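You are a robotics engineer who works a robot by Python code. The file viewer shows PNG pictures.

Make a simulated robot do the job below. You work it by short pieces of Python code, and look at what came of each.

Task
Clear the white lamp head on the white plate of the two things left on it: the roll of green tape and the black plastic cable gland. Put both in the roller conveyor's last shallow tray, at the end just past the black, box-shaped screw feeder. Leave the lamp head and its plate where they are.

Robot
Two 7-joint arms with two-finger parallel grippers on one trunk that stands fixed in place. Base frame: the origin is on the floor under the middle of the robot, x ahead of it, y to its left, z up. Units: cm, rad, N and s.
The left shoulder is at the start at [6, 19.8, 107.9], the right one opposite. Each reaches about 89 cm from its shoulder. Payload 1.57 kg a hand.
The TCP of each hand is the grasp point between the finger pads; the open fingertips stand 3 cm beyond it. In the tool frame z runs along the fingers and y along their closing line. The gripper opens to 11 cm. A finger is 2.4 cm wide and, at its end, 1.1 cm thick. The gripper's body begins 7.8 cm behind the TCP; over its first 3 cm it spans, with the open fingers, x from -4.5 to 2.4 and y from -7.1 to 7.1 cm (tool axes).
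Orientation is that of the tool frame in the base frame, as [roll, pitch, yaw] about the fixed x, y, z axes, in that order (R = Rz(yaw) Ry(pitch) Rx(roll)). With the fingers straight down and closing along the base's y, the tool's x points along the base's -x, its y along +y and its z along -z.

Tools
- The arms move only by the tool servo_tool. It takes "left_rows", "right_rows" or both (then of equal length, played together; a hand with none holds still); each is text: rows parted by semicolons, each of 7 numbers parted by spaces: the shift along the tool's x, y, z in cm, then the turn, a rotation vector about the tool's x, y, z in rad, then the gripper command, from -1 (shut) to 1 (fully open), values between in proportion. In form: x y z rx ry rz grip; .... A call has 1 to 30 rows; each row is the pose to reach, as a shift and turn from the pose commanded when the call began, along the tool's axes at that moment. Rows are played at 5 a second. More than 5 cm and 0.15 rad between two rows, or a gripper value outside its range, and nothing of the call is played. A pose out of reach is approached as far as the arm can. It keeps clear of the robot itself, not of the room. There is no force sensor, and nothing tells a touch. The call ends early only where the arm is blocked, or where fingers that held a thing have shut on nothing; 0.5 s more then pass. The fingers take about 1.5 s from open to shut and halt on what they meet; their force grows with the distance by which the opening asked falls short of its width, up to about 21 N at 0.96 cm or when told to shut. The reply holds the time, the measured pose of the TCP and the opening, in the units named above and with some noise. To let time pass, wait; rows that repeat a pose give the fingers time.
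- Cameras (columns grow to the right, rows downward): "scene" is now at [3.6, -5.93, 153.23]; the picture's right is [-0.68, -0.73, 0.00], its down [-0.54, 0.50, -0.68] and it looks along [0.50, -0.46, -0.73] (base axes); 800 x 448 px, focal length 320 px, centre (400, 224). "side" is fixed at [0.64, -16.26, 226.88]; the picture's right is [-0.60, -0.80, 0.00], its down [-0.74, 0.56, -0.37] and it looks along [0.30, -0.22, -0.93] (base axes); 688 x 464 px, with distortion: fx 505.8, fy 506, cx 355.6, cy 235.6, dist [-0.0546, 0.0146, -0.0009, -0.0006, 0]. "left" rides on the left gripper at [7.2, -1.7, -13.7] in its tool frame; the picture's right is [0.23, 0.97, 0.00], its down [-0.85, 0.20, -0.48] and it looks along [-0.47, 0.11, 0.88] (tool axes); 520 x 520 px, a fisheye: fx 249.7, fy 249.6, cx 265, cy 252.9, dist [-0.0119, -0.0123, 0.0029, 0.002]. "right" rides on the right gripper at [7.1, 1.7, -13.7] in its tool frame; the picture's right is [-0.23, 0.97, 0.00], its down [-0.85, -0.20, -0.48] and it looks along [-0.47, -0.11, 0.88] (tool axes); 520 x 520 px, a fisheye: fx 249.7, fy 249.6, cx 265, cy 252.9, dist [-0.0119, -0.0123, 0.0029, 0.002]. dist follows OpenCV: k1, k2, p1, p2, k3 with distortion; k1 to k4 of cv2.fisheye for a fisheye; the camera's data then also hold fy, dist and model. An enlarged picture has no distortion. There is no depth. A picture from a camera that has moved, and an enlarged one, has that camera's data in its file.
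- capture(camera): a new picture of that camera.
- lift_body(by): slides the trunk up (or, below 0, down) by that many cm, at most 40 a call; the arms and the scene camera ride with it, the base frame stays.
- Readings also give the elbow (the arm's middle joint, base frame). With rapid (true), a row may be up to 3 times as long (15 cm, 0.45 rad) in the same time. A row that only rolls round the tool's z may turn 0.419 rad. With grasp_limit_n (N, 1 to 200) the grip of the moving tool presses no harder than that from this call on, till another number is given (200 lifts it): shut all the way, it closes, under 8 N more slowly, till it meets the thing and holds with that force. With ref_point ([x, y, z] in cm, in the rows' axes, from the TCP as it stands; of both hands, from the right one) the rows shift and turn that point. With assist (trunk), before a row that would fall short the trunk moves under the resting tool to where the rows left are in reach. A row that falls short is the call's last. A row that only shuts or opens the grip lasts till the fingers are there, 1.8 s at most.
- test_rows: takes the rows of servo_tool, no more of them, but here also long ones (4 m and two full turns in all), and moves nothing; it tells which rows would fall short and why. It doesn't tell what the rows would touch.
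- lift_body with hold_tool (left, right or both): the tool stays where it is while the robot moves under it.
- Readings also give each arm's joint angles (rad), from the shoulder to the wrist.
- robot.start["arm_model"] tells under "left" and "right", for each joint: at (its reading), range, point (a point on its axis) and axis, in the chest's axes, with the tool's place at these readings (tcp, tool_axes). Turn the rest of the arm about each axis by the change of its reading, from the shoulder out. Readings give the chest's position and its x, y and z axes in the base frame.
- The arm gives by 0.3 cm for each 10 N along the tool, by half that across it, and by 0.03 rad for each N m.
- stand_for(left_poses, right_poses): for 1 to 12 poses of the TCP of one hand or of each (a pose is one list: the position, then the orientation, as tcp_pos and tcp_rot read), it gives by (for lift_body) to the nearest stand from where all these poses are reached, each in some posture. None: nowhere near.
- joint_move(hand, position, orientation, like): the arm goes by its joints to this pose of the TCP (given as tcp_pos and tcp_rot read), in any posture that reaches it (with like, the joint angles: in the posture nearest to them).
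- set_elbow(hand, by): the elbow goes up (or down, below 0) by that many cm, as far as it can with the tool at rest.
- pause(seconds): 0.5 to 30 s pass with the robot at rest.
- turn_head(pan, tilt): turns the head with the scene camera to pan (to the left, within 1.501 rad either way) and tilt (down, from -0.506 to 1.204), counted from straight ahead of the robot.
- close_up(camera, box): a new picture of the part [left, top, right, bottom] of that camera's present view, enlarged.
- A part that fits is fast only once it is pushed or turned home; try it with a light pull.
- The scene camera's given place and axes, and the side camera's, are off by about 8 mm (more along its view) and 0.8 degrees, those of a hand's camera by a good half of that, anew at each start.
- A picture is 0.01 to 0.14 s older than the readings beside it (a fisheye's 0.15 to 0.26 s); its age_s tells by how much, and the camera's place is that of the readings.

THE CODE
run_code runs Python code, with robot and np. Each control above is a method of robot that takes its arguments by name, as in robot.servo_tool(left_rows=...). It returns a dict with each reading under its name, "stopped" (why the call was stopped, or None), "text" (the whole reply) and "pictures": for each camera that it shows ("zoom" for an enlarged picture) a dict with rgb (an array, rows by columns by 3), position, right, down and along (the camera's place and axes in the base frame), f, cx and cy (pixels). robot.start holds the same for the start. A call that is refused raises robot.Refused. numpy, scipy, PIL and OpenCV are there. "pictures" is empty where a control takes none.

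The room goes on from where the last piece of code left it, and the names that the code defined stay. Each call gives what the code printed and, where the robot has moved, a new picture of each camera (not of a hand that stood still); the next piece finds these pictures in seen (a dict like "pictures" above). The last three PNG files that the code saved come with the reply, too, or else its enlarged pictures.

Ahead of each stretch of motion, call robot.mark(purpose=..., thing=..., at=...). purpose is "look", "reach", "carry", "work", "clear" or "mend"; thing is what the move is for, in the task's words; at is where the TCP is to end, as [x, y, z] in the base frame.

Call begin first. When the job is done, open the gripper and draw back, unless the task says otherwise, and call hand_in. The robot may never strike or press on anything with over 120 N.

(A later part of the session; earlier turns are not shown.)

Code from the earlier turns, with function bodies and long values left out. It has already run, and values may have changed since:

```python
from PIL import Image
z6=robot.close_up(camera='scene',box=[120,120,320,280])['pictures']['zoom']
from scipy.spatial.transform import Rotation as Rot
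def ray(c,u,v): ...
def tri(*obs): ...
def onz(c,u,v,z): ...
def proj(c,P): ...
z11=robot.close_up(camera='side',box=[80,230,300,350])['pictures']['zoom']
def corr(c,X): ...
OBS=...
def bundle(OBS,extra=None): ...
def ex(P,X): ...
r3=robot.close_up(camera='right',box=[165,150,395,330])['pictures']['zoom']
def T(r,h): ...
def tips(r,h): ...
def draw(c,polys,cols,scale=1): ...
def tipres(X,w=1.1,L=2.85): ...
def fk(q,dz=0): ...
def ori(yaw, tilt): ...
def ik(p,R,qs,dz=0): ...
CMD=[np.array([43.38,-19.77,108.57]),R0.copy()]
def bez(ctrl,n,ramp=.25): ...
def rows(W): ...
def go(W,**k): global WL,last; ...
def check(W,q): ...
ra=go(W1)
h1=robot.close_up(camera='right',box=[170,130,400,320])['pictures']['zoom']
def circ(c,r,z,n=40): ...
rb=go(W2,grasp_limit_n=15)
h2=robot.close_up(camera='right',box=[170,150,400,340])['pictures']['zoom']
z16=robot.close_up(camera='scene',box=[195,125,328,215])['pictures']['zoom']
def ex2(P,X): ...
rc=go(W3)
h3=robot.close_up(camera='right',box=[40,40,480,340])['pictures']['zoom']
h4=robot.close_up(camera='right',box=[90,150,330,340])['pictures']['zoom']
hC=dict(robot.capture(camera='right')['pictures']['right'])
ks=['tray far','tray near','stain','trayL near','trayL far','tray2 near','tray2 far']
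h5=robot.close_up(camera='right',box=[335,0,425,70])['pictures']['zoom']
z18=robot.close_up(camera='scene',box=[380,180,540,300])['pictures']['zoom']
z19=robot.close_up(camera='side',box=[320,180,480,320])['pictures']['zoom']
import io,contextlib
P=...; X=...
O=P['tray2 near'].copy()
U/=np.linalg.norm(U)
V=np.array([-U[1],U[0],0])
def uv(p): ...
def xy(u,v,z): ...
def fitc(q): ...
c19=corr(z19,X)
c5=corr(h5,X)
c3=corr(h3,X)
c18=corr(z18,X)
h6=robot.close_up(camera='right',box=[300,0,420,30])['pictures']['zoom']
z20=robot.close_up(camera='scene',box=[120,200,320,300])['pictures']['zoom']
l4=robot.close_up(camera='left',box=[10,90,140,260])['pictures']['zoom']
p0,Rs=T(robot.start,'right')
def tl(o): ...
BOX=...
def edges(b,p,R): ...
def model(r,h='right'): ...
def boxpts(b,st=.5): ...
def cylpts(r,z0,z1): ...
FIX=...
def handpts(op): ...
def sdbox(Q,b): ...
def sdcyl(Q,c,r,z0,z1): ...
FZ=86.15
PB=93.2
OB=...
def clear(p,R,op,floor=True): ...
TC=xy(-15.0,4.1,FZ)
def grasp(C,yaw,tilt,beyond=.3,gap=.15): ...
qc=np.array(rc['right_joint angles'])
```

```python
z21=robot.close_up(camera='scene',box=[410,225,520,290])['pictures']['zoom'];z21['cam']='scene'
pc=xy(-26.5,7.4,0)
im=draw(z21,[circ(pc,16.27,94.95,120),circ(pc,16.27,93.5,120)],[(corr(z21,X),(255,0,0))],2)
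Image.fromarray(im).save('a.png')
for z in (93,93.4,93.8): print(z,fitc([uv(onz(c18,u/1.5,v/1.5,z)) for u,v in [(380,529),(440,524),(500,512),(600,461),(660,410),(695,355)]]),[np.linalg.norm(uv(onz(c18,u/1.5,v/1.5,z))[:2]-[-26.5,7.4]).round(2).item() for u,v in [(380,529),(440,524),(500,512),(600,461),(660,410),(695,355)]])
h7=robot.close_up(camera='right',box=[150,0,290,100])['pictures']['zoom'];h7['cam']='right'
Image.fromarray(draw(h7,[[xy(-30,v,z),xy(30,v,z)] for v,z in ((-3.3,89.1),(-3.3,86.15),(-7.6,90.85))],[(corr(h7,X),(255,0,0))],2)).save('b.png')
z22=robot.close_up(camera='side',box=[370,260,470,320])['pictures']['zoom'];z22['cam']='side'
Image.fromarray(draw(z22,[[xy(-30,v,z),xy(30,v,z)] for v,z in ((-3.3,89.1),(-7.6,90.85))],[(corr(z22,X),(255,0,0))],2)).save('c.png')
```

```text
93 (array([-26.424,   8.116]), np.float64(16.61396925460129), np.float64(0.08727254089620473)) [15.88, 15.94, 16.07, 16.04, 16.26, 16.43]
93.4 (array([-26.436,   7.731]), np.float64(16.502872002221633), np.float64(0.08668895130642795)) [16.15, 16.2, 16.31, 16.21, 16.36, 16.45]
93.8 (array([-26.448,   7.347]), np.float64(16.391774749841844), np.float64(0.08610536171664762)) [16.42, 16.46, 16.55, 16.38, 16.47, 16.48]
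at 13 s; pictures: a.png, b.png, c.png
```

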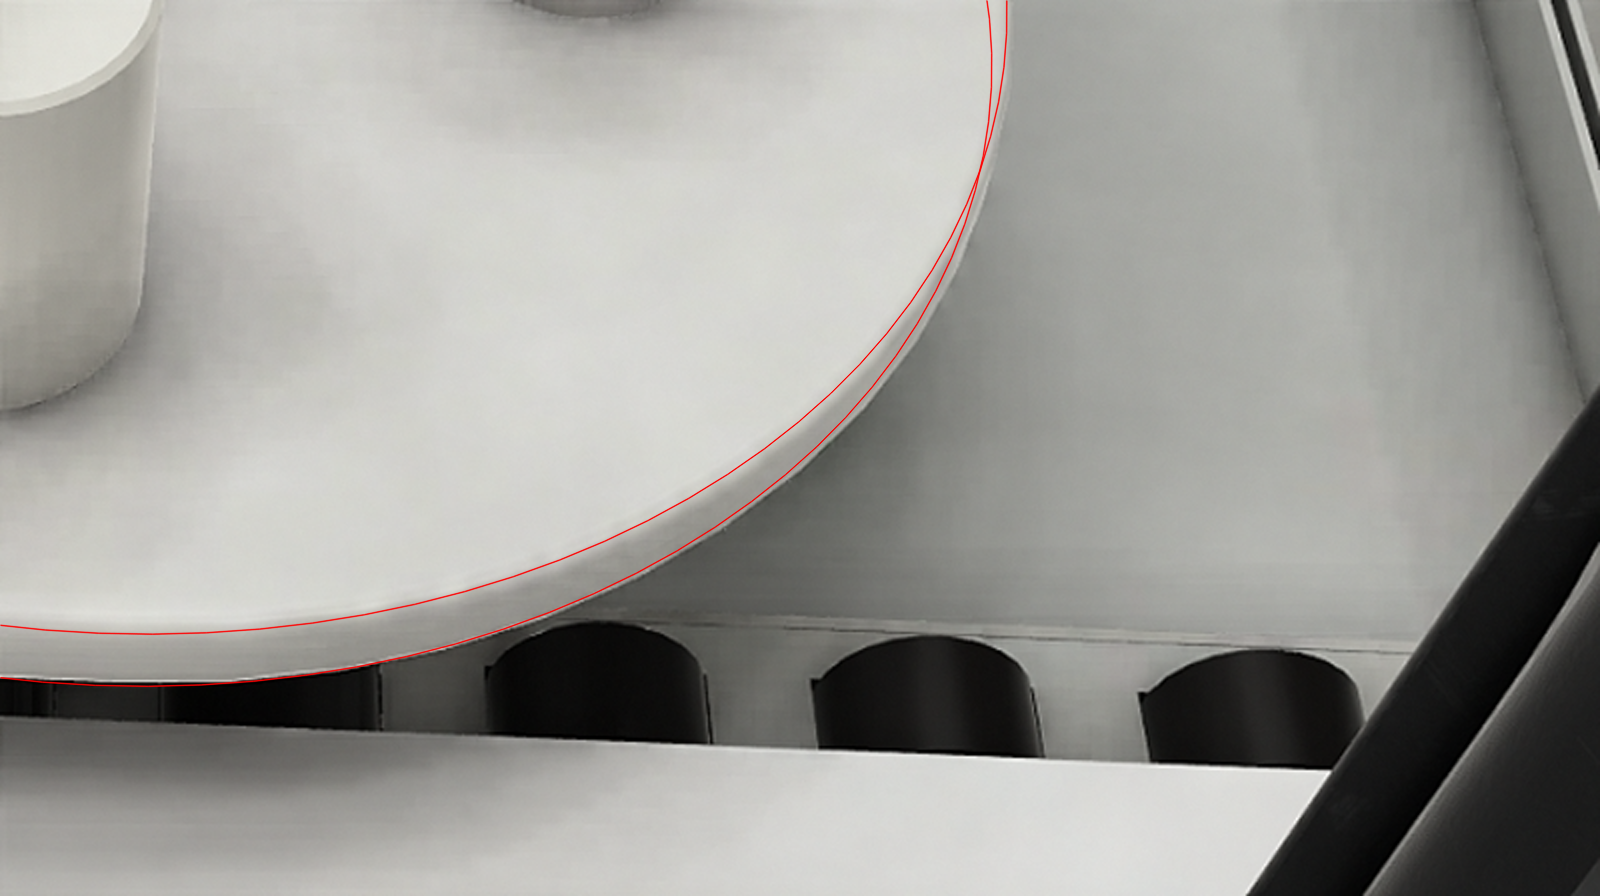

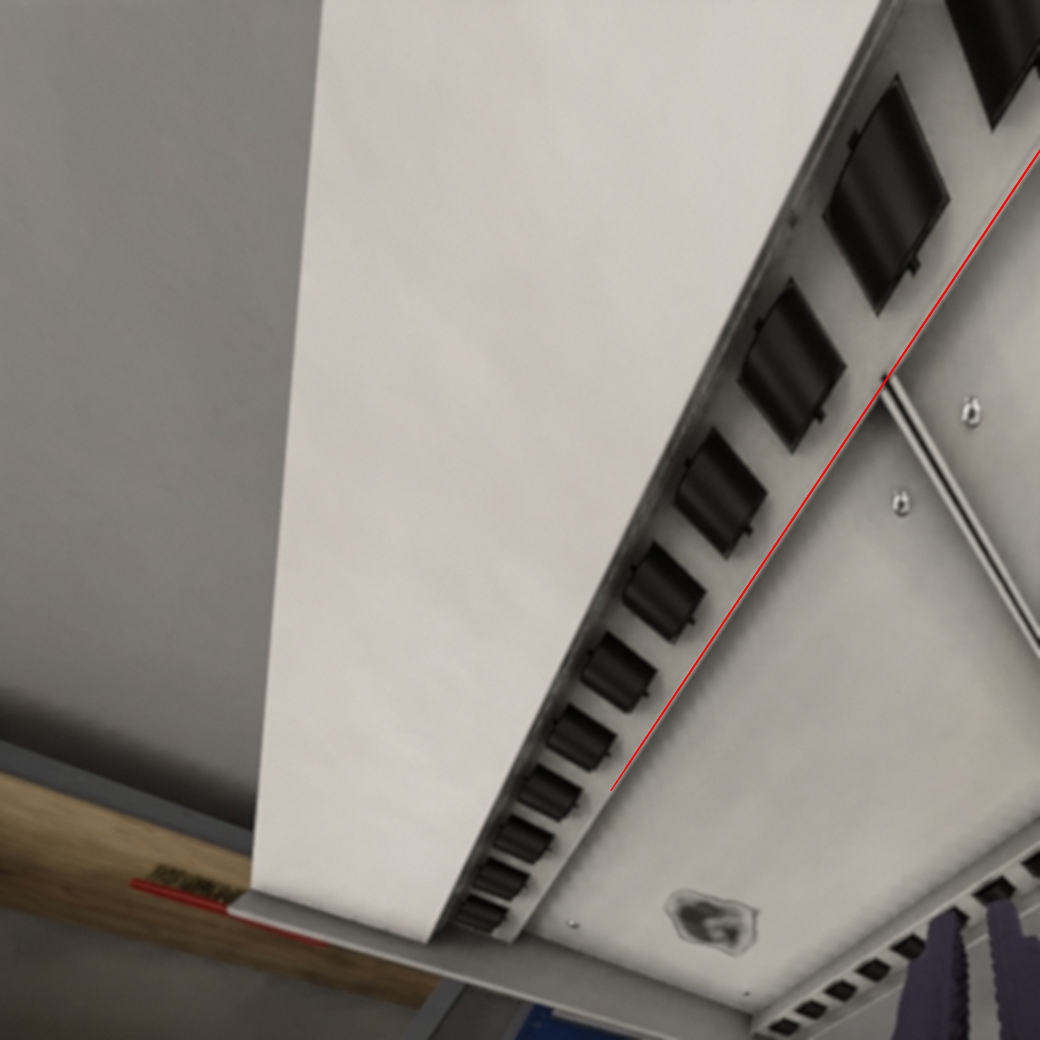

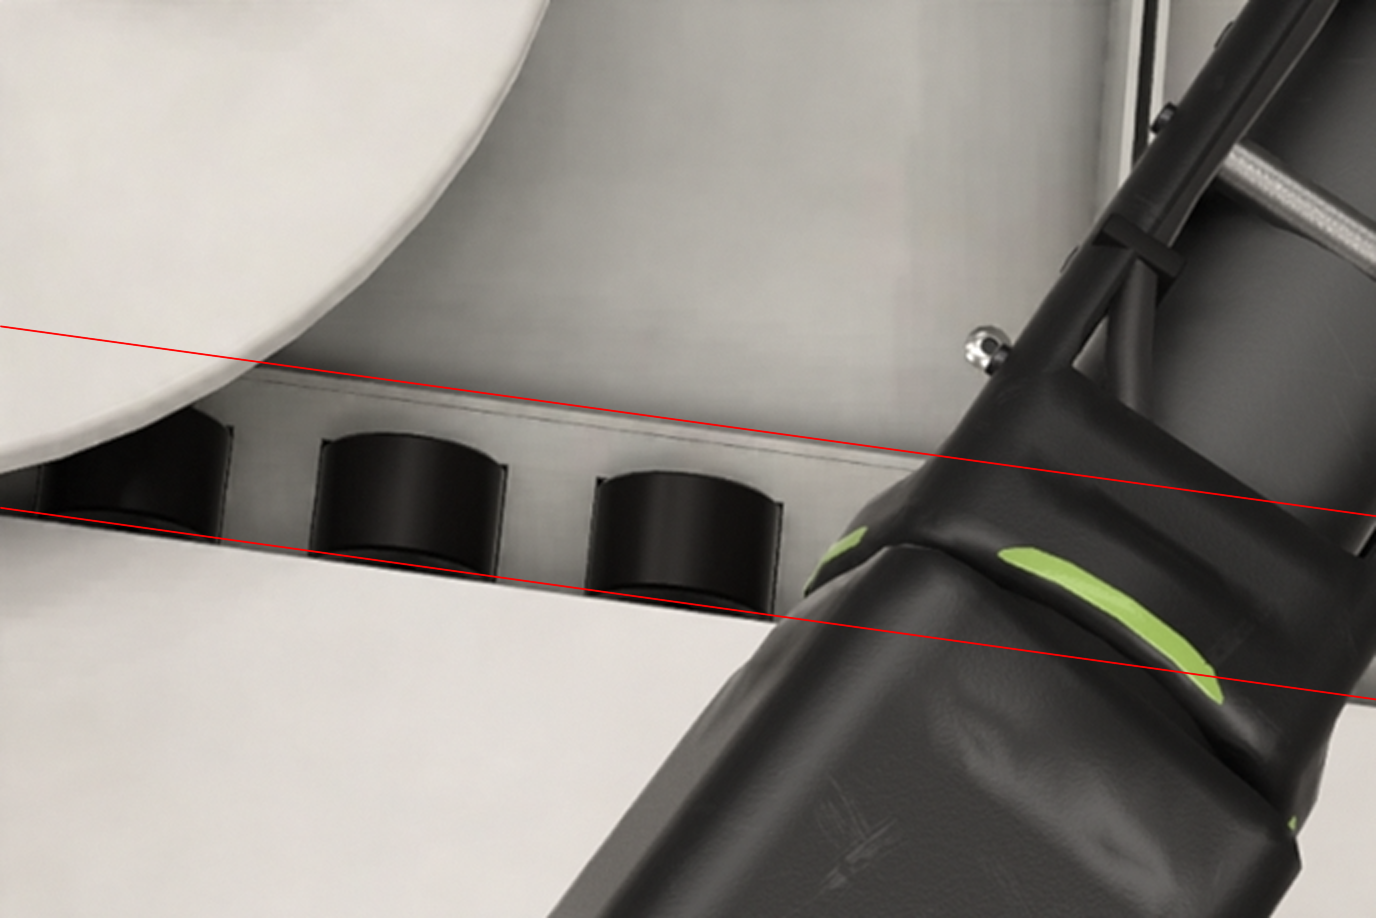

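```python
PB=93.55
OB['plate']=lambda Q:np.minimum(sdcyl(Q,[-26.5,7.4],16.42,PB,94.95),sdbox(Q,[(-80,-26.5),(-9,23.8),(PB,94.95)]))
OB['rail']=lambda Q:np.minimum(sdbox(Q,[(-90,55),(-7.6,-3.2),(80,89.2)]),sdbox(Q,[(-90,55),(-7.6,-4.4),(80,89.8)]))
for yaw in (.48,.56,.64):
    for tilt in (.9,.93,.96):
        p=grasp(TC,yaw,tilt,0.1);R=ori(yaw,tilt);print(yaw,tilt,p,clear(p,R,8.5,False)[:4])
yw,tt=.56,.93
g=grasp(TC,yw,tt,.1);hd=np.array([np.cos(yw),np.sin(yw),0]);pre=g-6*hd+[0,0,2.6]
p,R=T(rc,'right')
W4=bez([[*p,-1.255,.444,3],[19,-67,107,-.4,.6,8.5],[*(pre-3.5*hd+[0,0,6]),.5,.88,8.5],[*pre,yw,tt,8.5]],22,.2)
check(W4,qc)
for w in W4[8:]: print(clear(w[:3],ori(w[3],w[4]),w[5])[:3])
print(max(Rot.from_matrix(ori(*a[3:5]).T@ori(*b[3:5])).magnitude() for a,b in zip(W4[:-1],W4[1:])))
print(robot.test_rows(right_rows=rows(np.vstack([W4,[*g,yw,tt,8.5]])))['text'])
```

```text
0.48 0.9 [ 30.176 -54.238  89.105] [(0.43, 'cam', 'rail'), (0.58, 'fing', 'rail'), (0.65, 'fing', 'plate'), (1.27, 'cam', 'div')]
0.48 0.93 [ 30.102 -54.276  89.055] [(0.07, 'cam', 'rail'), (0.5, 'fing', 'rail'), (0.77, 'cam', 'div'), (0.87, 'fing', 'plate')]
0.48 0.96 [ 30.029 -54.314  89.004] [(-0.1, 'cam', 'rail'), (0.34, 'cam', 'div'), (0.44, 'fing', 'rail'), (1.09, 'fing', 'plate')]
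0.56 0.9 [ 30.236 -54.342  89.105] [(0.61, 'fing', 'plate'), (0.75, 'fing', 'rail'), (1.03, 'cam', 'rail'), (1.14, 'cam', 'div')]
0.56 0.93 [ 30.165 -54.386  89.055] [(0.51, 'cam', 'rail'), (0.61, 'cam', 'div'), (0.69, 'fing', 'rail'), (0.81, 'fing', 'plate')]
0.56 0.96 [ 30.096 -54.43   89.004] [(0.08, 'cam', 'div'), (0.11, 'cam', 'rail'), (0.64, 'fing', 'rail'), (1.04, 'fing', 'plate')]
0.64 0.9 [ 30.304 -54.441  89.105] [(0.42, 'fing', 'plate'), (0.97, 'fing', 'rail'), (1.11, 'cam', 'div'), (1.47, 'body', 'plate')]
0.64 0.93 [ 30.237 -54.491  89.055] [(0.59, 'cam', 'div'), (0.67, 'fing', 'plate'), (0.93, 'fing', 'rail'), (1.53, 'cam', 'rail')]
0.64 0.96 [ 30.171 -54.54   89.004] [(0.07, 'cam', 'div'), (0.9, 'fing', 'rail'), (0.91, 'fing', 'plate'), (1.4, 'cam', 'rail')]
[ 17.15 -72.4  110.48  -1.22   0.45   3.2 ] 0.0 [ 0.85 -0.15 -0.42  1.61 -0.14  0.88 -0.06]
[ 17.34 -71.84 110.09  -1.14   0.47   3.7 ] 0.0 [ 0.84 -0.17 -0.45  1.65 -0.1   0.85 -0.17]
[ 17.64 -71.02 109.48  -1.02   0.49   4.38] 0.0 [ 0.8  -0.2  -0.49  1.7  -0.03  0.81 -0.34]
[ 17.99 -70.05 108.69  -0.88   0.52   5.07] 0.0 [ 0.74 -0.23 -0.57  1.75  0.06  0.78 -0.56]
[ 18.37 -69.06 107.82  -0.74   0.55   5.69] 0.0 [ 0.67 -0.26 -0.66  1.8   0.15  0.77 -0.77]
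[ 18.75 -68.1  106.91  -0.61   0.58   6.21] 0.0 [ 0.59 -0.27 -0.75  1.82  0.24  0.78 -0.98]
[ 19.13 -67.16 105.98  -0.49   0.61   6.65] 0.0 [ 0.51 -0.28 -0.86  1.84  0.32  0.8  -1.17]
[ 19.51 -66.25 105.02  -0.37   0.64   7.02] 0.0 [ 0.42 -0.28 -0.97  1.85  0.39  0.84 -1.35]
[ 19.9  -65.37 104.05  -0.26   0.67   7.33] 0.0 [ 0.31 -0.27 -1.09  1.85  0.45  0.89 -1.52]
[ 20.29 -64.52 103.05  -0.15   0.7    7.59] 0.0 [ 0.19 -0.26 -1.23  1.84  0.5   0.94 -1.66]
[ 20.69 -63.68 102.03  -0.05   0.73   7.81] 0.0 [ 0.02 -0.28 -1.39  1.83  0.5   0.98 -1.76]
[ 21.1  -62.88 101.     0.05   0.75   7.99] 0.0 [-0.14 -0.33 -1.52  1.82  0.45  1.01 -1.81]
[ 21.51 -62.1   99.94   0.14   0.78   8.14] 0.0 [-0.26 -0.39 -1.61  1.8   0.4   1.04 -1.85]
[ 21.94 -61.35  98.88   0.22   0.81   8.26] 0.0 [-0.36 -0.45 -1.68  1.78  0.34  1.06 -1.88]
[ 22.38 -60.63  97.79   0.3    0.83   8.35] 0.0 [-0.45 -0.5  -1.73  1.76  0.29  1.09 -1.91]
[ 22.83 -59.95  96.69   0.37   0.85   8.41] 0.0 [-0.52 -0.55 -1.77  1.74  0.25  1.12 -1.94]
[ 23.3  -59.31  95.57   0.43   0.88   8.46] 0.0 [-0.59 -0.6  -1.81  1.72  0.21  1.14 -1.96]
[ 23.79 -58.71  94.44   0.48   0.9    8.48] 0.0 [-0.64 -0.64 -1.84  1.7   0.17  1.16 -1.98]
[ 24.28 -58.21  93.35   0.52   0.91   8.5 ] 0.0 [-0.69 -0.68 -1.87  1.69  0.15  1.16 -2.  ]
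[ 24.7  -57.85  92.45   0.55   0.92   8.5 ] 0.0 [-0.72 -0.7  -1.89  1.68  0.13  1.16 -2.01]
[ 24.98 -57.64  91.86   0.56   0.93   8.5 ] 0.0 [-0.74 -0.72 -1.9   1.68  0.12  1.16 -2.01]
[ 25.08 -57.57  91.66   0.56   0.93   8.5 ] 0.0 [-0.75 -0.72 -1.9   1.68  0.12  1.15 -2.01]
max step 1.3731686250488164
every row is in reach
[(9.64, 'fing', 'plate'), (11.89, 'fing', 'peg'), (11.94, 'fing', 'div')]
[(8.49, 'fing', 'plate'), (10.88, 'fing', 'div'), (11.18, 'fing', 'peg')]
[(7.39, 'fing', 'plate'), (9.89, 'fing', 'div'), (10.66, 'fing', 'peg')]
[(6.34, 'fing', 'plate'), (8.9, 'fing', 'div'), (9.48, 'fing', 'rail')]
[(5.34, 'fing', 'plate'), (8.06, 'fing', 'div'), (8.28, 'fing', 'rail')]
[(4.39, 'fing', 'plate'), (7.09, 'fing', 'rail'), (7.48, 'fing', 'div')]
[(3.55, 'fing', 'plate'), (5.93, 'fing', 'rail'), (7.21, 'fing', 'div')]
[(2.87, 'fing', 'plate'), (4.81, 'fing', 'rail'), (6.35, 'fing', 'cover')]
[(2.37, 'fing', 'plate'), (3.7, 'fing', 'rail'), (5.42, 'fing', 'cover')]
[(1.94, 'fing', 'plate'), (2.58, 'fing', 'rail'), (4.66, 'fing', 'cover')]
[(1.56, 'fing', 'rail'), (1.85, 'fing', 'plate'), (4.19, 'cam', 'cover')]
[(0.87, 'fing', 'rail'), (2.1, 'fing', 'plate'), (3.41, 'cam', 'rail')]
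[(0.69, 'fing', 'rail'), (2.32, 'fing', 'plate'), (2.72, 'cam', 'rail')]
[(0.66, 'fing', 'rail'), (2.4, 'fing', 'plate'), (2.49, 'cam', 'rail')]
0.14184958708497825
every row is in reach
at 13 s; pictures: scene, side
```

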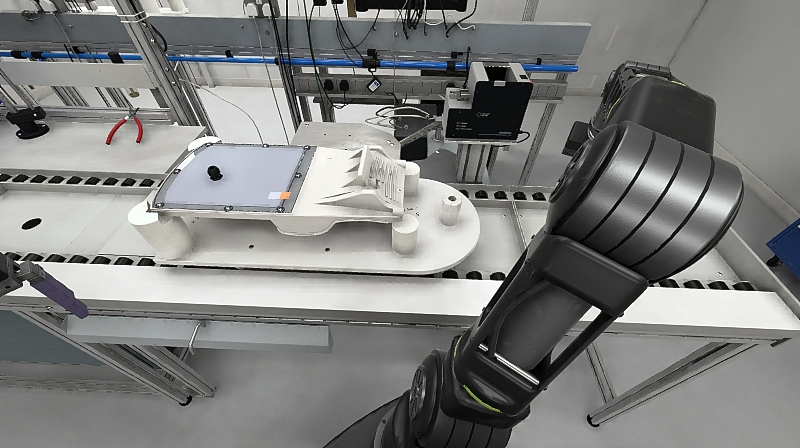

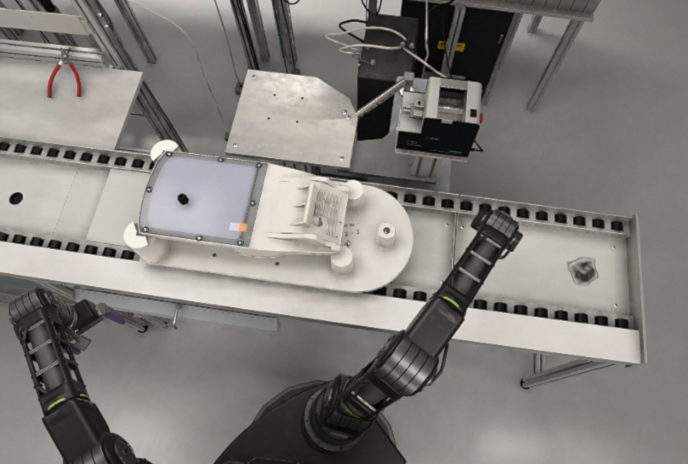

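```python
yw,tt=.6,.93
g=grasp(TC,yw,tt,.1);hd=np.array([np.cos(yw),np.sin(yw),0]);pre=g+6.5*U+.3*V+[0,0,2.7]
W4=bez([[*p,-1.255,.444,3],[19,-67.5,107,-.4,.6,8.2],[*(pre+3.5*U+[0,0,6]),.54,.88,8.2],[*pre,yw,tt,8.2]],23,.2)
mc=min(clear(w[:3],ori(w[3],w[4]),w[5])[0] for w in W4);print(mc)
mr=max(Rot.from_matrix(ori(*a[3:5]).T@ori(*b[3:5])).magnitude() for a,b in zip(W4[:-1],W4[1:]));print(mr)
tx=robot.test_rows(right_rows=rows(W4))['text'];print(tx)
assert mc[0]>1.5 and mr<.15 and 'every row' in tx
robot.mark(purpose='mend',thing='roll of green tape',at=g.round(1).tolist())
rd=go(W4)
h8=robot.close_up(camera='right',box=[150,120,390,330])['pictures']['zoom'];h8['cam']='right'
pl=[circ(TC,3.11,FZ),circ(TC,3.11,FZ+1.9)]+tips(rd,'right')
Image.fromarray(draw(h8,pl,[(corr(h8,X),(255,0,0))],2)).save('a.png')
```

```text
(1.83, 'fing', 'plate')
0.14120464025517396
every row is in reach
t: 17.6
left_tcp_pos: [54.95, 19.64, 108.61]
left_tcp_rot: [3.14, 0.0, -3.141]
left_opening: 11.04
left_joint angles: [-0.602, 0.485, -0.62, 1.344, -0.077, 1.407, 0.052]
left_elbow: [21.21, 21.21, 134.68]
right_tcp_pos: [25.85, -59.43, 91.79]
right_tcp_rot: [3.139, 0.931, -2.542]
right_opening: 8.11
right_joint angles: [1.651, 0.433, 0.202, 1.573, 0.679, 1.389, -2.412]
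right_elbow: [5.43, -44.19, 127.06]
right joints allow a turn about the tool's z of: [5.411, -0.698]
trunk travel left (down, up): [-52.7, 6.3]
chest position: [0.09, -0.27, 107.82]
chest axes: [[1.0, 0.0, -0.001], [0.0, 1.0, 0.0013], [0.001, -0.0013, 1.0]]
head pan, tilt: [-0.747, 0.822]
err [ 0.041 -0.188  0.035] [0.002 0.    0.002]
at 18 s; pictures: scene, right, side, a.png
```

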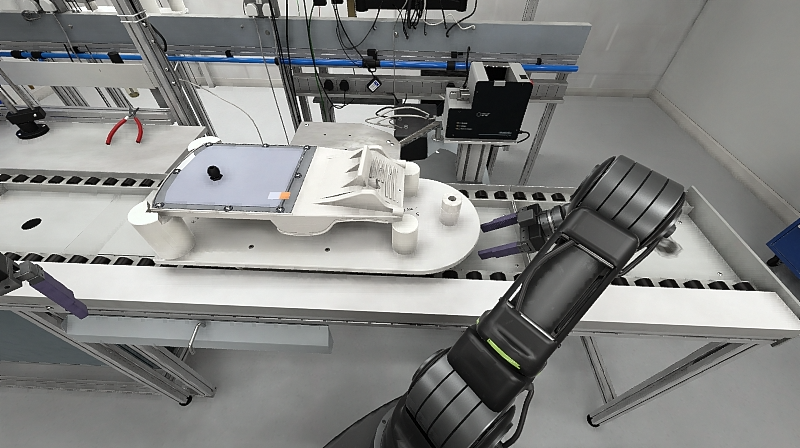

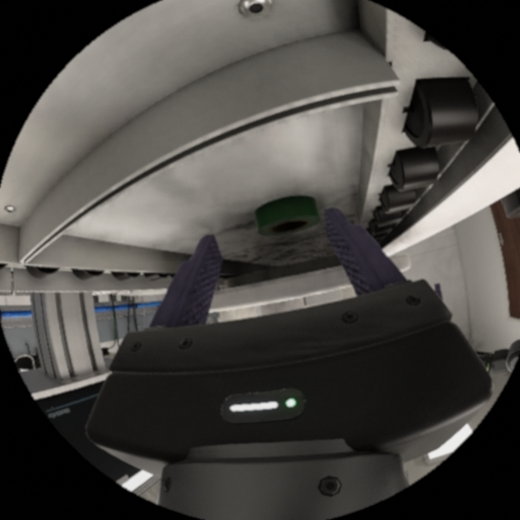

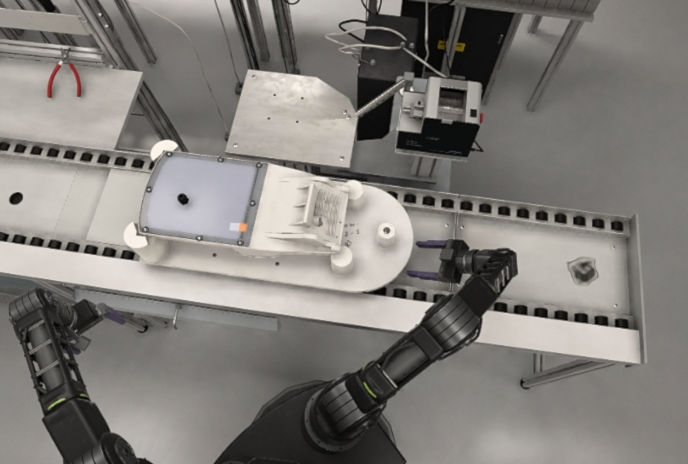

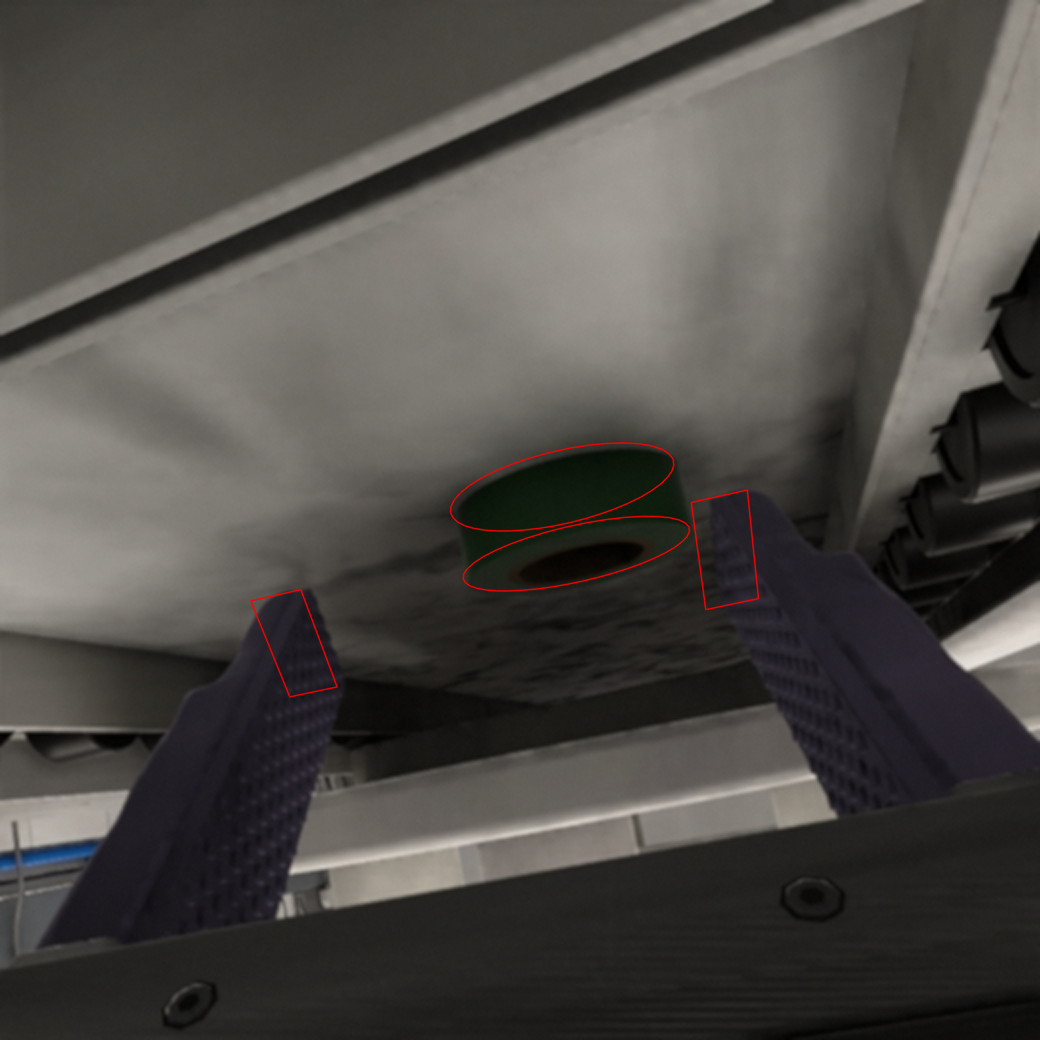

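```python
for r,c in ((robot.start,r3),(ra,h1),(rb,h2),(rc,h3),(rc,h7),(rd,h8)):
    p,R=T(r,'right');print(R.T@(c['position']-p),R.T@c['along'],R.T@c['right'])
hD=dict(seen['right']);hD['cam']='right'
def arc(z,r=16.42): 
    a=np.linspace(-1.1,.9,40);q=[xy(-26.5+r*np.cos(t),7.4+r*np.sin(t),z) for t in a];return q+q[::-1]
pl=[arc(PB),arc(94.95),[xy(2.0,-3,89.1),xy(2.0,10,89.1)],[xy(2.8,-3,89.1),xy(2.8,10,89.1)],[xy(2,-3.2,FZ),xy(-30,-3.2,FZ)],[xy(2,-3.2,89.1),xy(-30,-3.2,89.1)]]
Image.fromarray(draw(h8,pl,[(corr(h8,X),(255,0,0))],2)).save('a.png')
z23=robot.close_up(camera='scene',box=[455,190,588,275])['pictures']['zoom'];z23['cam']='scene'
z24=robot.close_up(camera='side',box=[385,220,500,300])['pictures']['zoom'];z24['cam']='side'
p,R=T(rd,'right');o=rd['right_opening']/2
pl=tips(rd,'right')+edges([(-4.5,2.5),(-5.7,5.7),(-13.2,-7.5)],p,R)
for s in (1,-1): pl+=edges([(-1.5,1.5),(s*o,s*(o+1.7)),(-9,-5.8)],p,R)
Image.fromarray(draw(z23,pl,[(corr(z23,X),(255,0,0))],2)).save('b.png')
Image.fromarray(draw(z24,pl,[(corr(z24,X),(255,0,0))],2)).save('c.png')
print(proj(corr(hD,X),P['trayL near']),proj(corr(hD,X),P['trayL far']))
g=grasp(TC,yw,tt,.15,.15)
W5=bez([WL,[*(g+3.5*U+[0,0,.6]),yw,tt,8.2],[*g,yw,tt,8.2]],8,.4)
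for w in W5: print(w,clear(w[:3],ori(w[3],w[4]),w[5])[:4])
print(robot.test_rows(right_rows=rows(W5))['text'])
```

```text
[  7.105   1.639 -13.625] [-0.467 -0.11   0.878] [-0.229  0.973  0.   ]
[  7.156   1.695 -13.858] [-0.466 -0.113  0.877] [-0.229  0.974  0.004]
[  7.094   1.655 -13.541] [-0.463 -0.11   0.879] [-0.227  0.974  0.002]
[  7.247   1.57  -13.813] [-0.468 -0.108  0.877] [-0.227  0.974 -0.001]
[  7.287   1.529 -13.81 ] [-0.465 -0.112  0.878] [-0.229  0.973  0.002]
[  7.239   1.921 -13.642] [-0.466 -0.109  0.878] [-0.228  0.974 -0.001]
[249.866   3.167] [  6.748 207.785]
[ 25.972 -59.046  91.584   0.6     0.93    8.2  ] [(1.92, 'fing', 'rail'), (2.52, 'fing', 'plate'), (2.68, 'fing', 'floor'), (3.2, 'cam', 'rail')]
[ 26.432 -58.503  91.137   0.6     0.93    8.2  ] [(1.66, 'fing', 'rail'), (2.23, 'fing', 'floor'), (2.42, 'fing', 'plate'), (2.76, 'cam', 'rail')]
[ 27.108 -57.727  90.569   0.6     0.93    8.2  ] [(1.45, 'fing', 'rail'), (1.66, 'fing', 'floor'), (2.21, 'cam', 'rail'), (2.25, 'fing', 'plate')]
[ 27.874 -56.877  90.043   0.6     0.93    8.2  ] [(1.14, 'fing', 'floor'), (1.26, 'fing', 'rail'), (1.72, 'cam', 'rail'), (1.97, 'fing', 'plate')]
[ 28.679 -56.013  89.607   0.6     0.93    8.2  ] [(0.7, 'fing', 'floor'), (1.12, 'fing', 'rail'), (1.33, 'cam', 'rail'), (1.4, 'cam', 'div')]
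[ 29.461 -55.2    89.286   0.6     0.93    8.2  ] [(0.38, 'fing', 'floor'), (0.82, 'cam', 'div'), (1.02, 'fing', 'rail'), (1.08, 'cam', 'rail')]
[ 30.033 -54.619  89.109   0.6     0.93    8.2  ] [(0.2, 'fing', 'floor'), (0.65, 'cam', 'div'), (0.82, 'fing', 'plate'), (0.96, 'cam', 'rail')]
[ 30.241 -54.411  89.055   0.6     0.93    8.2  ] [(0.15, 'fing', 'floor'), (0.59, 'cam', 'div'), (0.71, 'fing', 'plate'), (0.94, 'cam', 'rail')]
every row is in reach
at 18 s; pictures: scene, side, a.png, b.png, c.png
```

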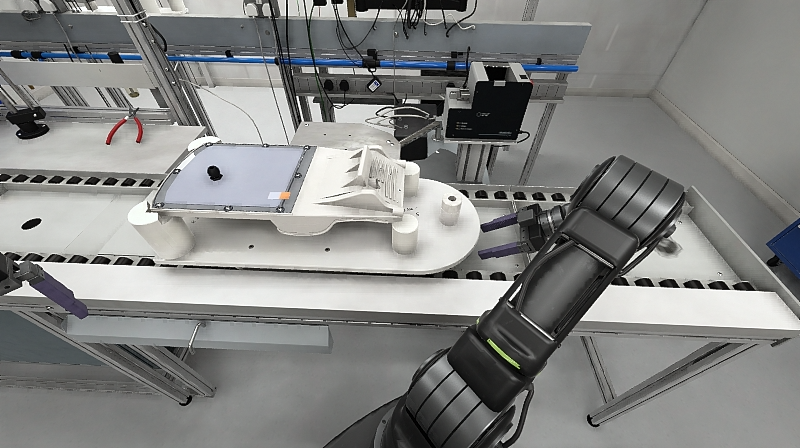

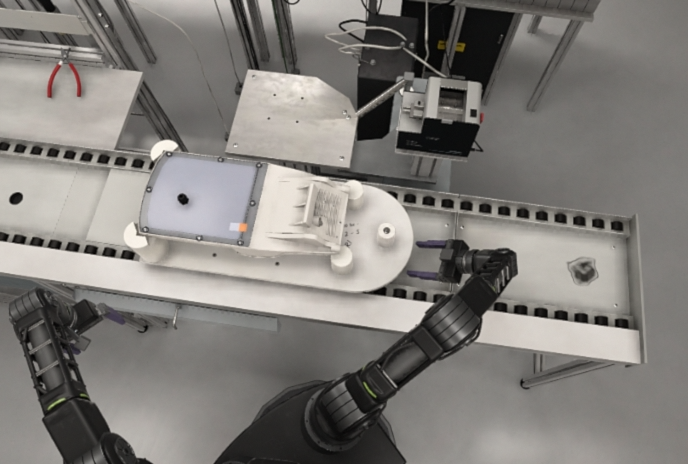

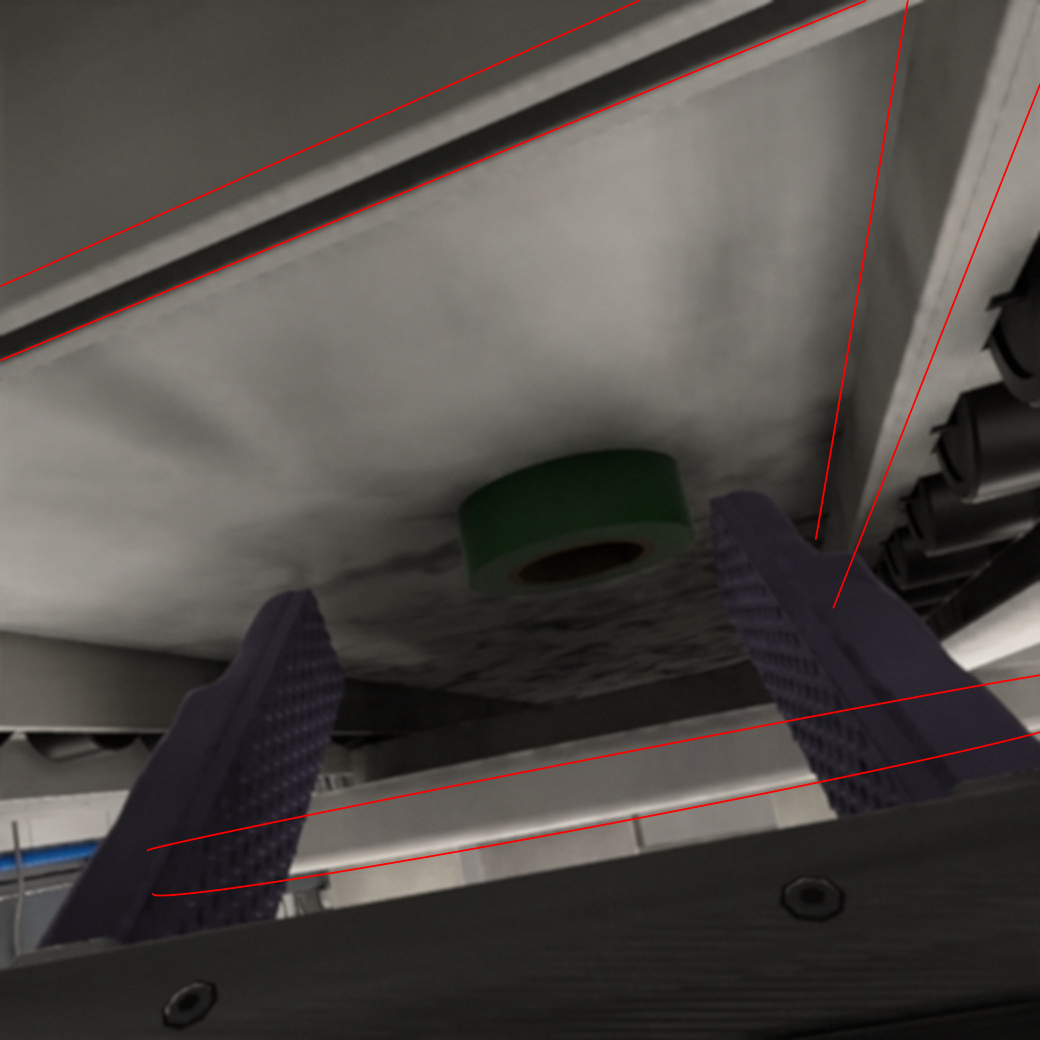

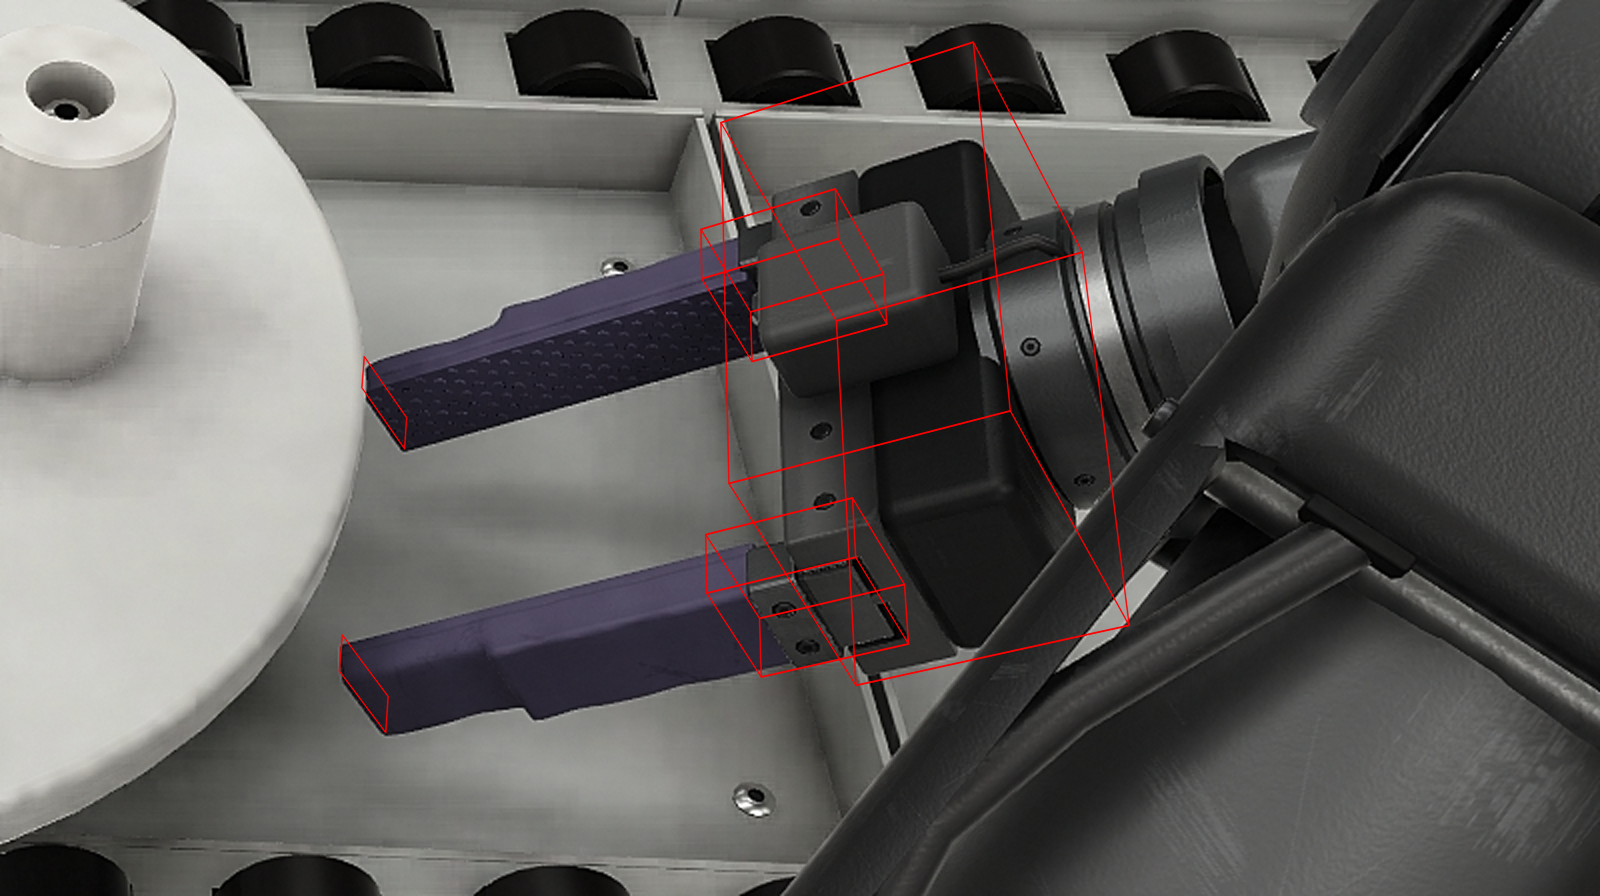

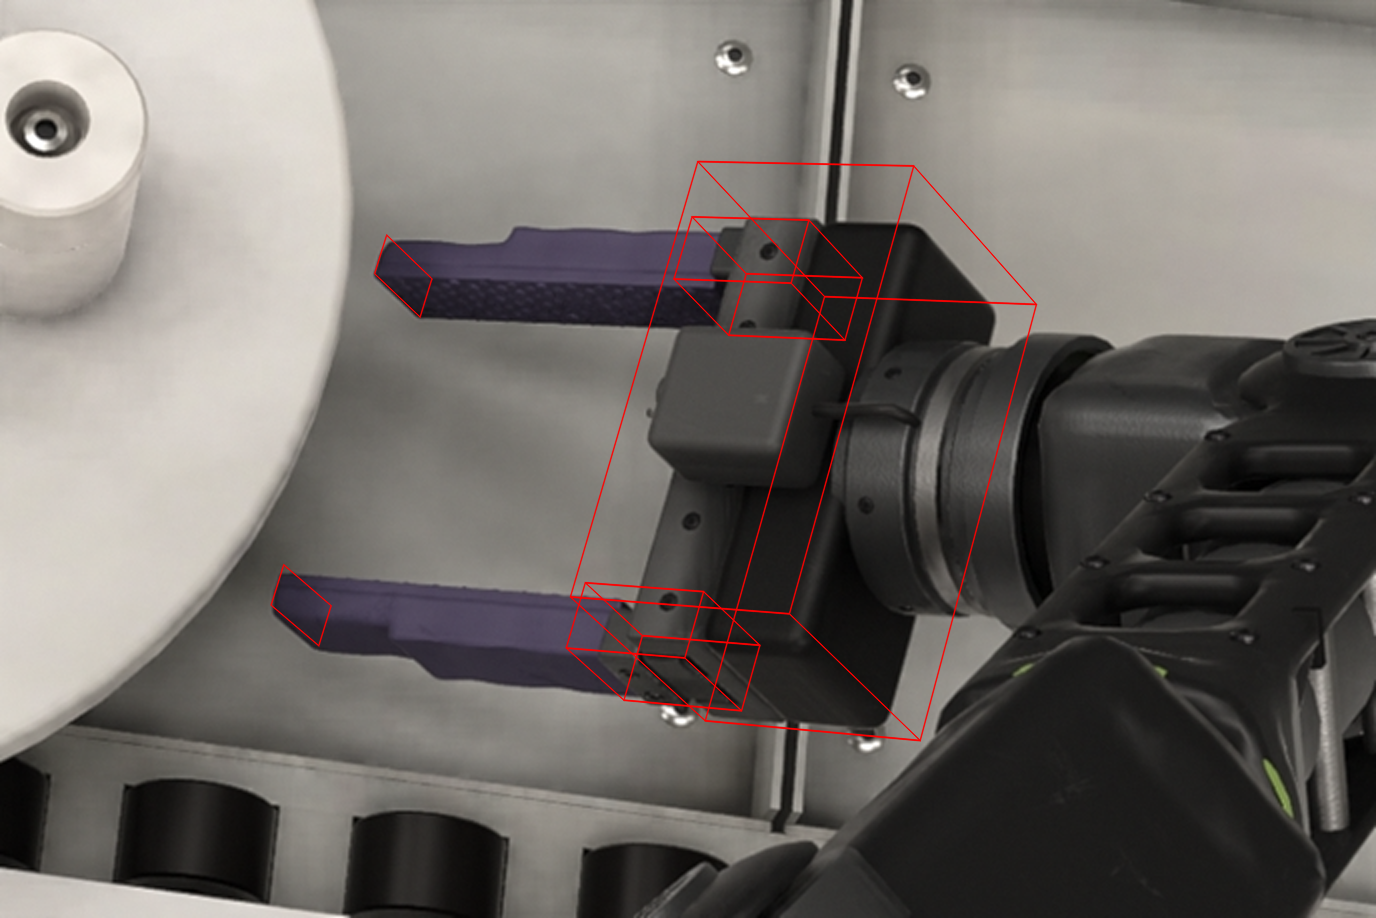

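```python
robot.mark(purpose='mend',thing='roll of green tape',at=g.round(1).tolist())
re_=go(W5,grasp_limit_n=200)
h9=robot.close_up(camera='right',box=[150,120,390,330])['pictures']['zoom'];h9['cam']='right'
pl=[circ(TC,3.11,FZ),circ(TC,3.11,FZ+1.9)]+tips(re_,'right')
Image.fromarray(draw(h9,pl,[(corr(h9,X),(255,0,0))],2)).save('a.png')
z25=robot.close_up(camera='scene',box=[430,190,563,275])['pictures']['zoom'];z25['cam']='scene'
Image.fromarray(draw(z25,pl,[(corr(z25,X),(255,0,0))],1.5)).save('b.png')
```

```text
t: 19.5
left_tcp_pos: [54.92, 19.62, 108.62]
left_tcp_rot: [3.14, 0.0, -3.141]
left_opening: 11.04
left_joint angles: [-0.604, 0.485, -0.618, 1.344, -0.077, 1.407, 0.052]
left_elbow: [21.21, 21.21, 134.68]
right_tcp_pos: [30.05, -54.63, 89.33]
right_tcp_rot: [-3.14, 0.927, -2.539]
right_opening: 8.1
right_joint angles: [1.59, 0.391, 0.237, 1.766, 0.73, 1.21, -2.452]
right_elbow: [6.76, -43.28, 128.26]
right joints allow a turn about the tool's z of: [5.585, -0.524]
trunk travel left (down, up): [-52.7, 6.3]
chest position: [0.06, -0.25, 107.83]
chest axes: [[1.0, -0.0002, -0.0007], [0.0002, 1.0, 0.0011], [0.0007, -0.0011, 1.0]]
head pan, tilt: [-0.747, 0.822]
err [-0.191 -0.219  0.275] [-0.002  0.002  0.001]
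at 19 s; pictures: scene, right, side, a.png, b.png
```

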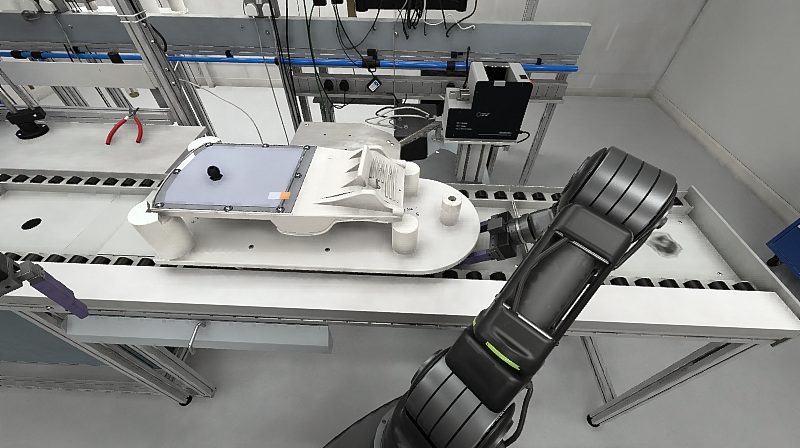

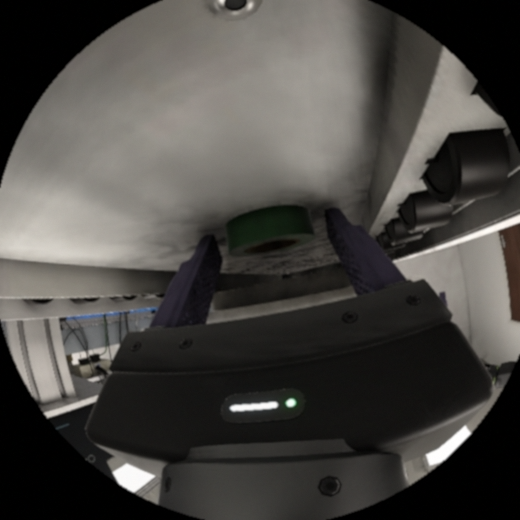

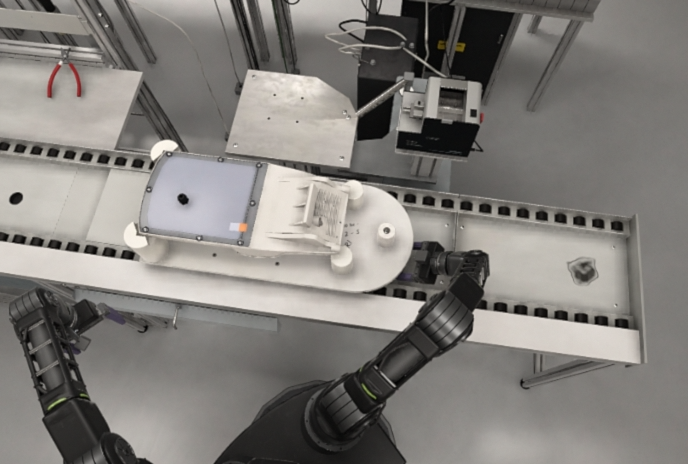

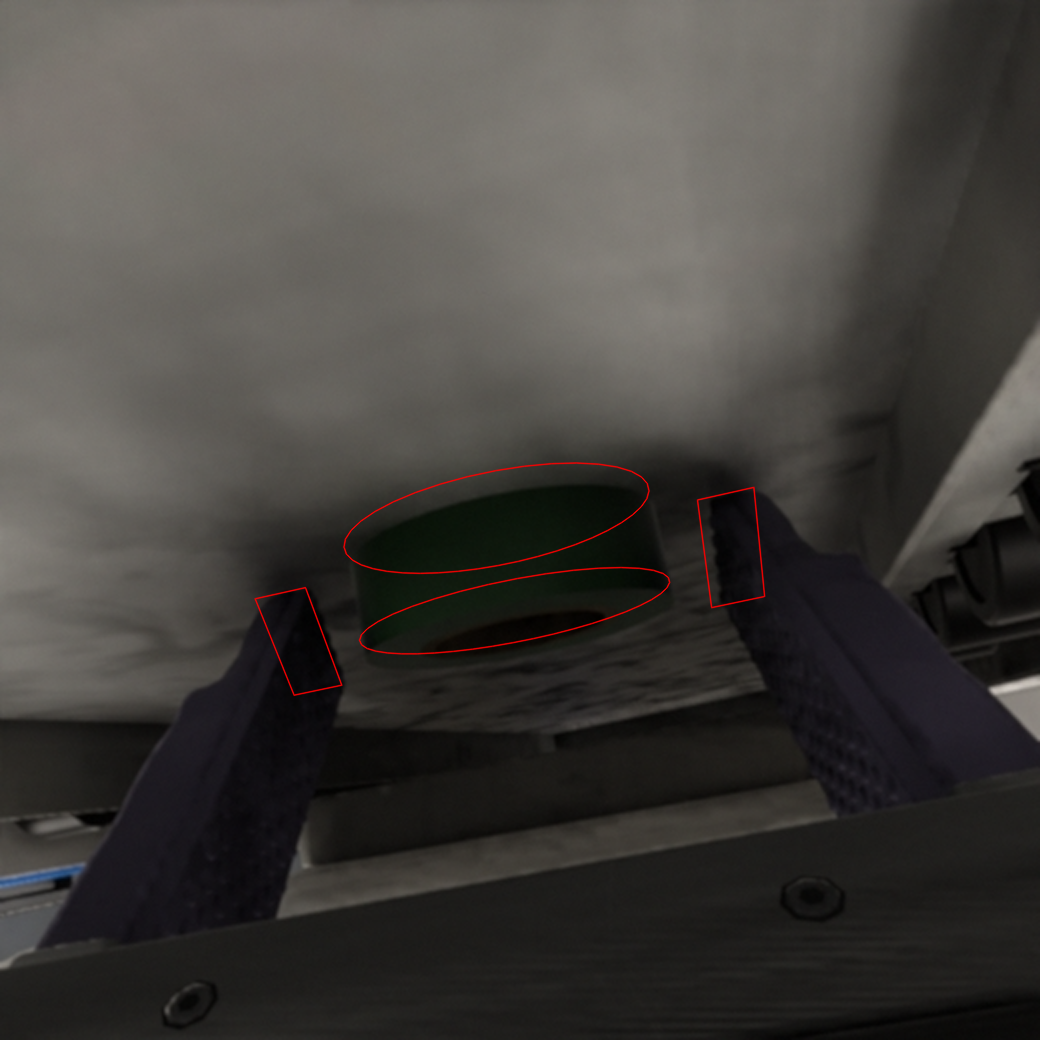

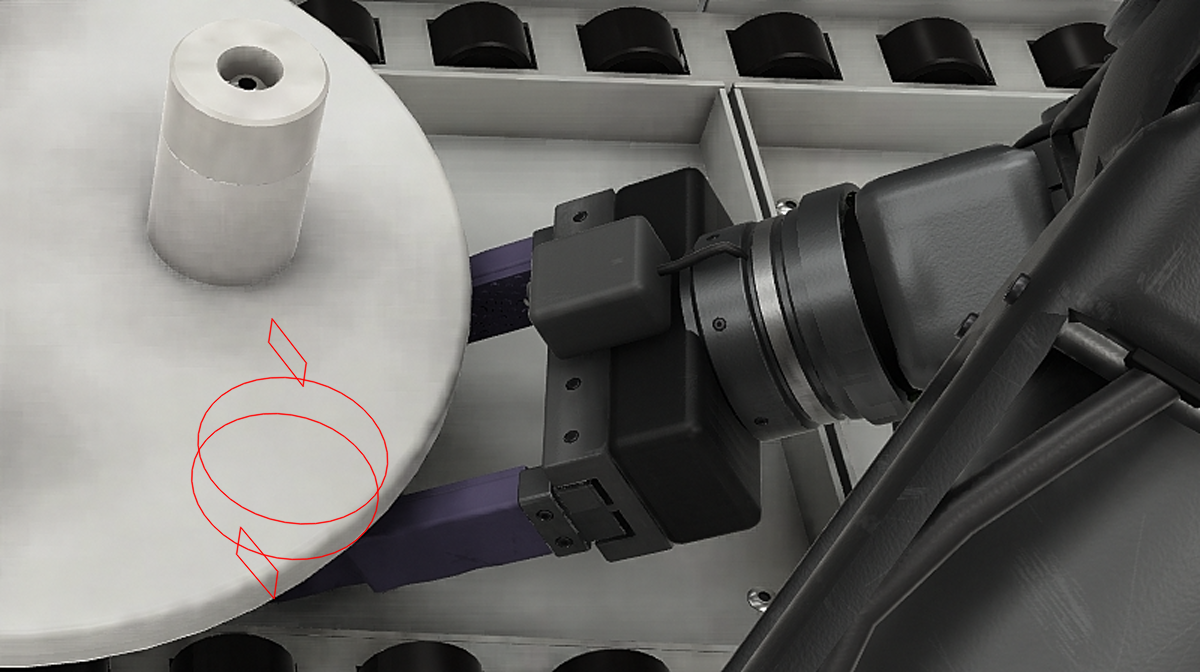

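```python
def handpose(n=4):
    ps=[]
    for i in range(n):
        c=robot.capture(camera='right')['pictures']['right'];ps.append(c['position']-CMD[1]@np.array([7.15,1.68,-13.7]))
    return np.array(ps)
hp=handpose();print(hp,hp.mean(0)-CMD[0])
h10=robot.close_up(camera='right',box=[185,170,365,310])['pictures']['zoom'];h10['cam']='right'
h10['rgb']=(255*(h10['rgb']/255.)**.5).astype(np.uint8)
pl=[circ(TC,3.11,FZ),circ(TC,3.11,FZ+1.9)]
Image.fromarray(draw(h10,pl,[(corr(h10,X),(255,0,0))],2)).save('a.png')
print(clear(hp.mean(0),CMD[1],6.1)[:4])
```

```text
[[ 30.031 -54.502  89.231]
 [ 30.031 -54.502  89.231]
 [ 30.031 -54.502  89.231]
 [ 30.031 -54.502  89.231]] [-0.211 -0.091  0.176]
[(0.33, 'fing', 'floor'), (0.59, 'fing', 'plate'), (0.77, 'cam', 'div'), (0.98, 'cam', 'rail')]
at 19 s; pictures: a.png
```

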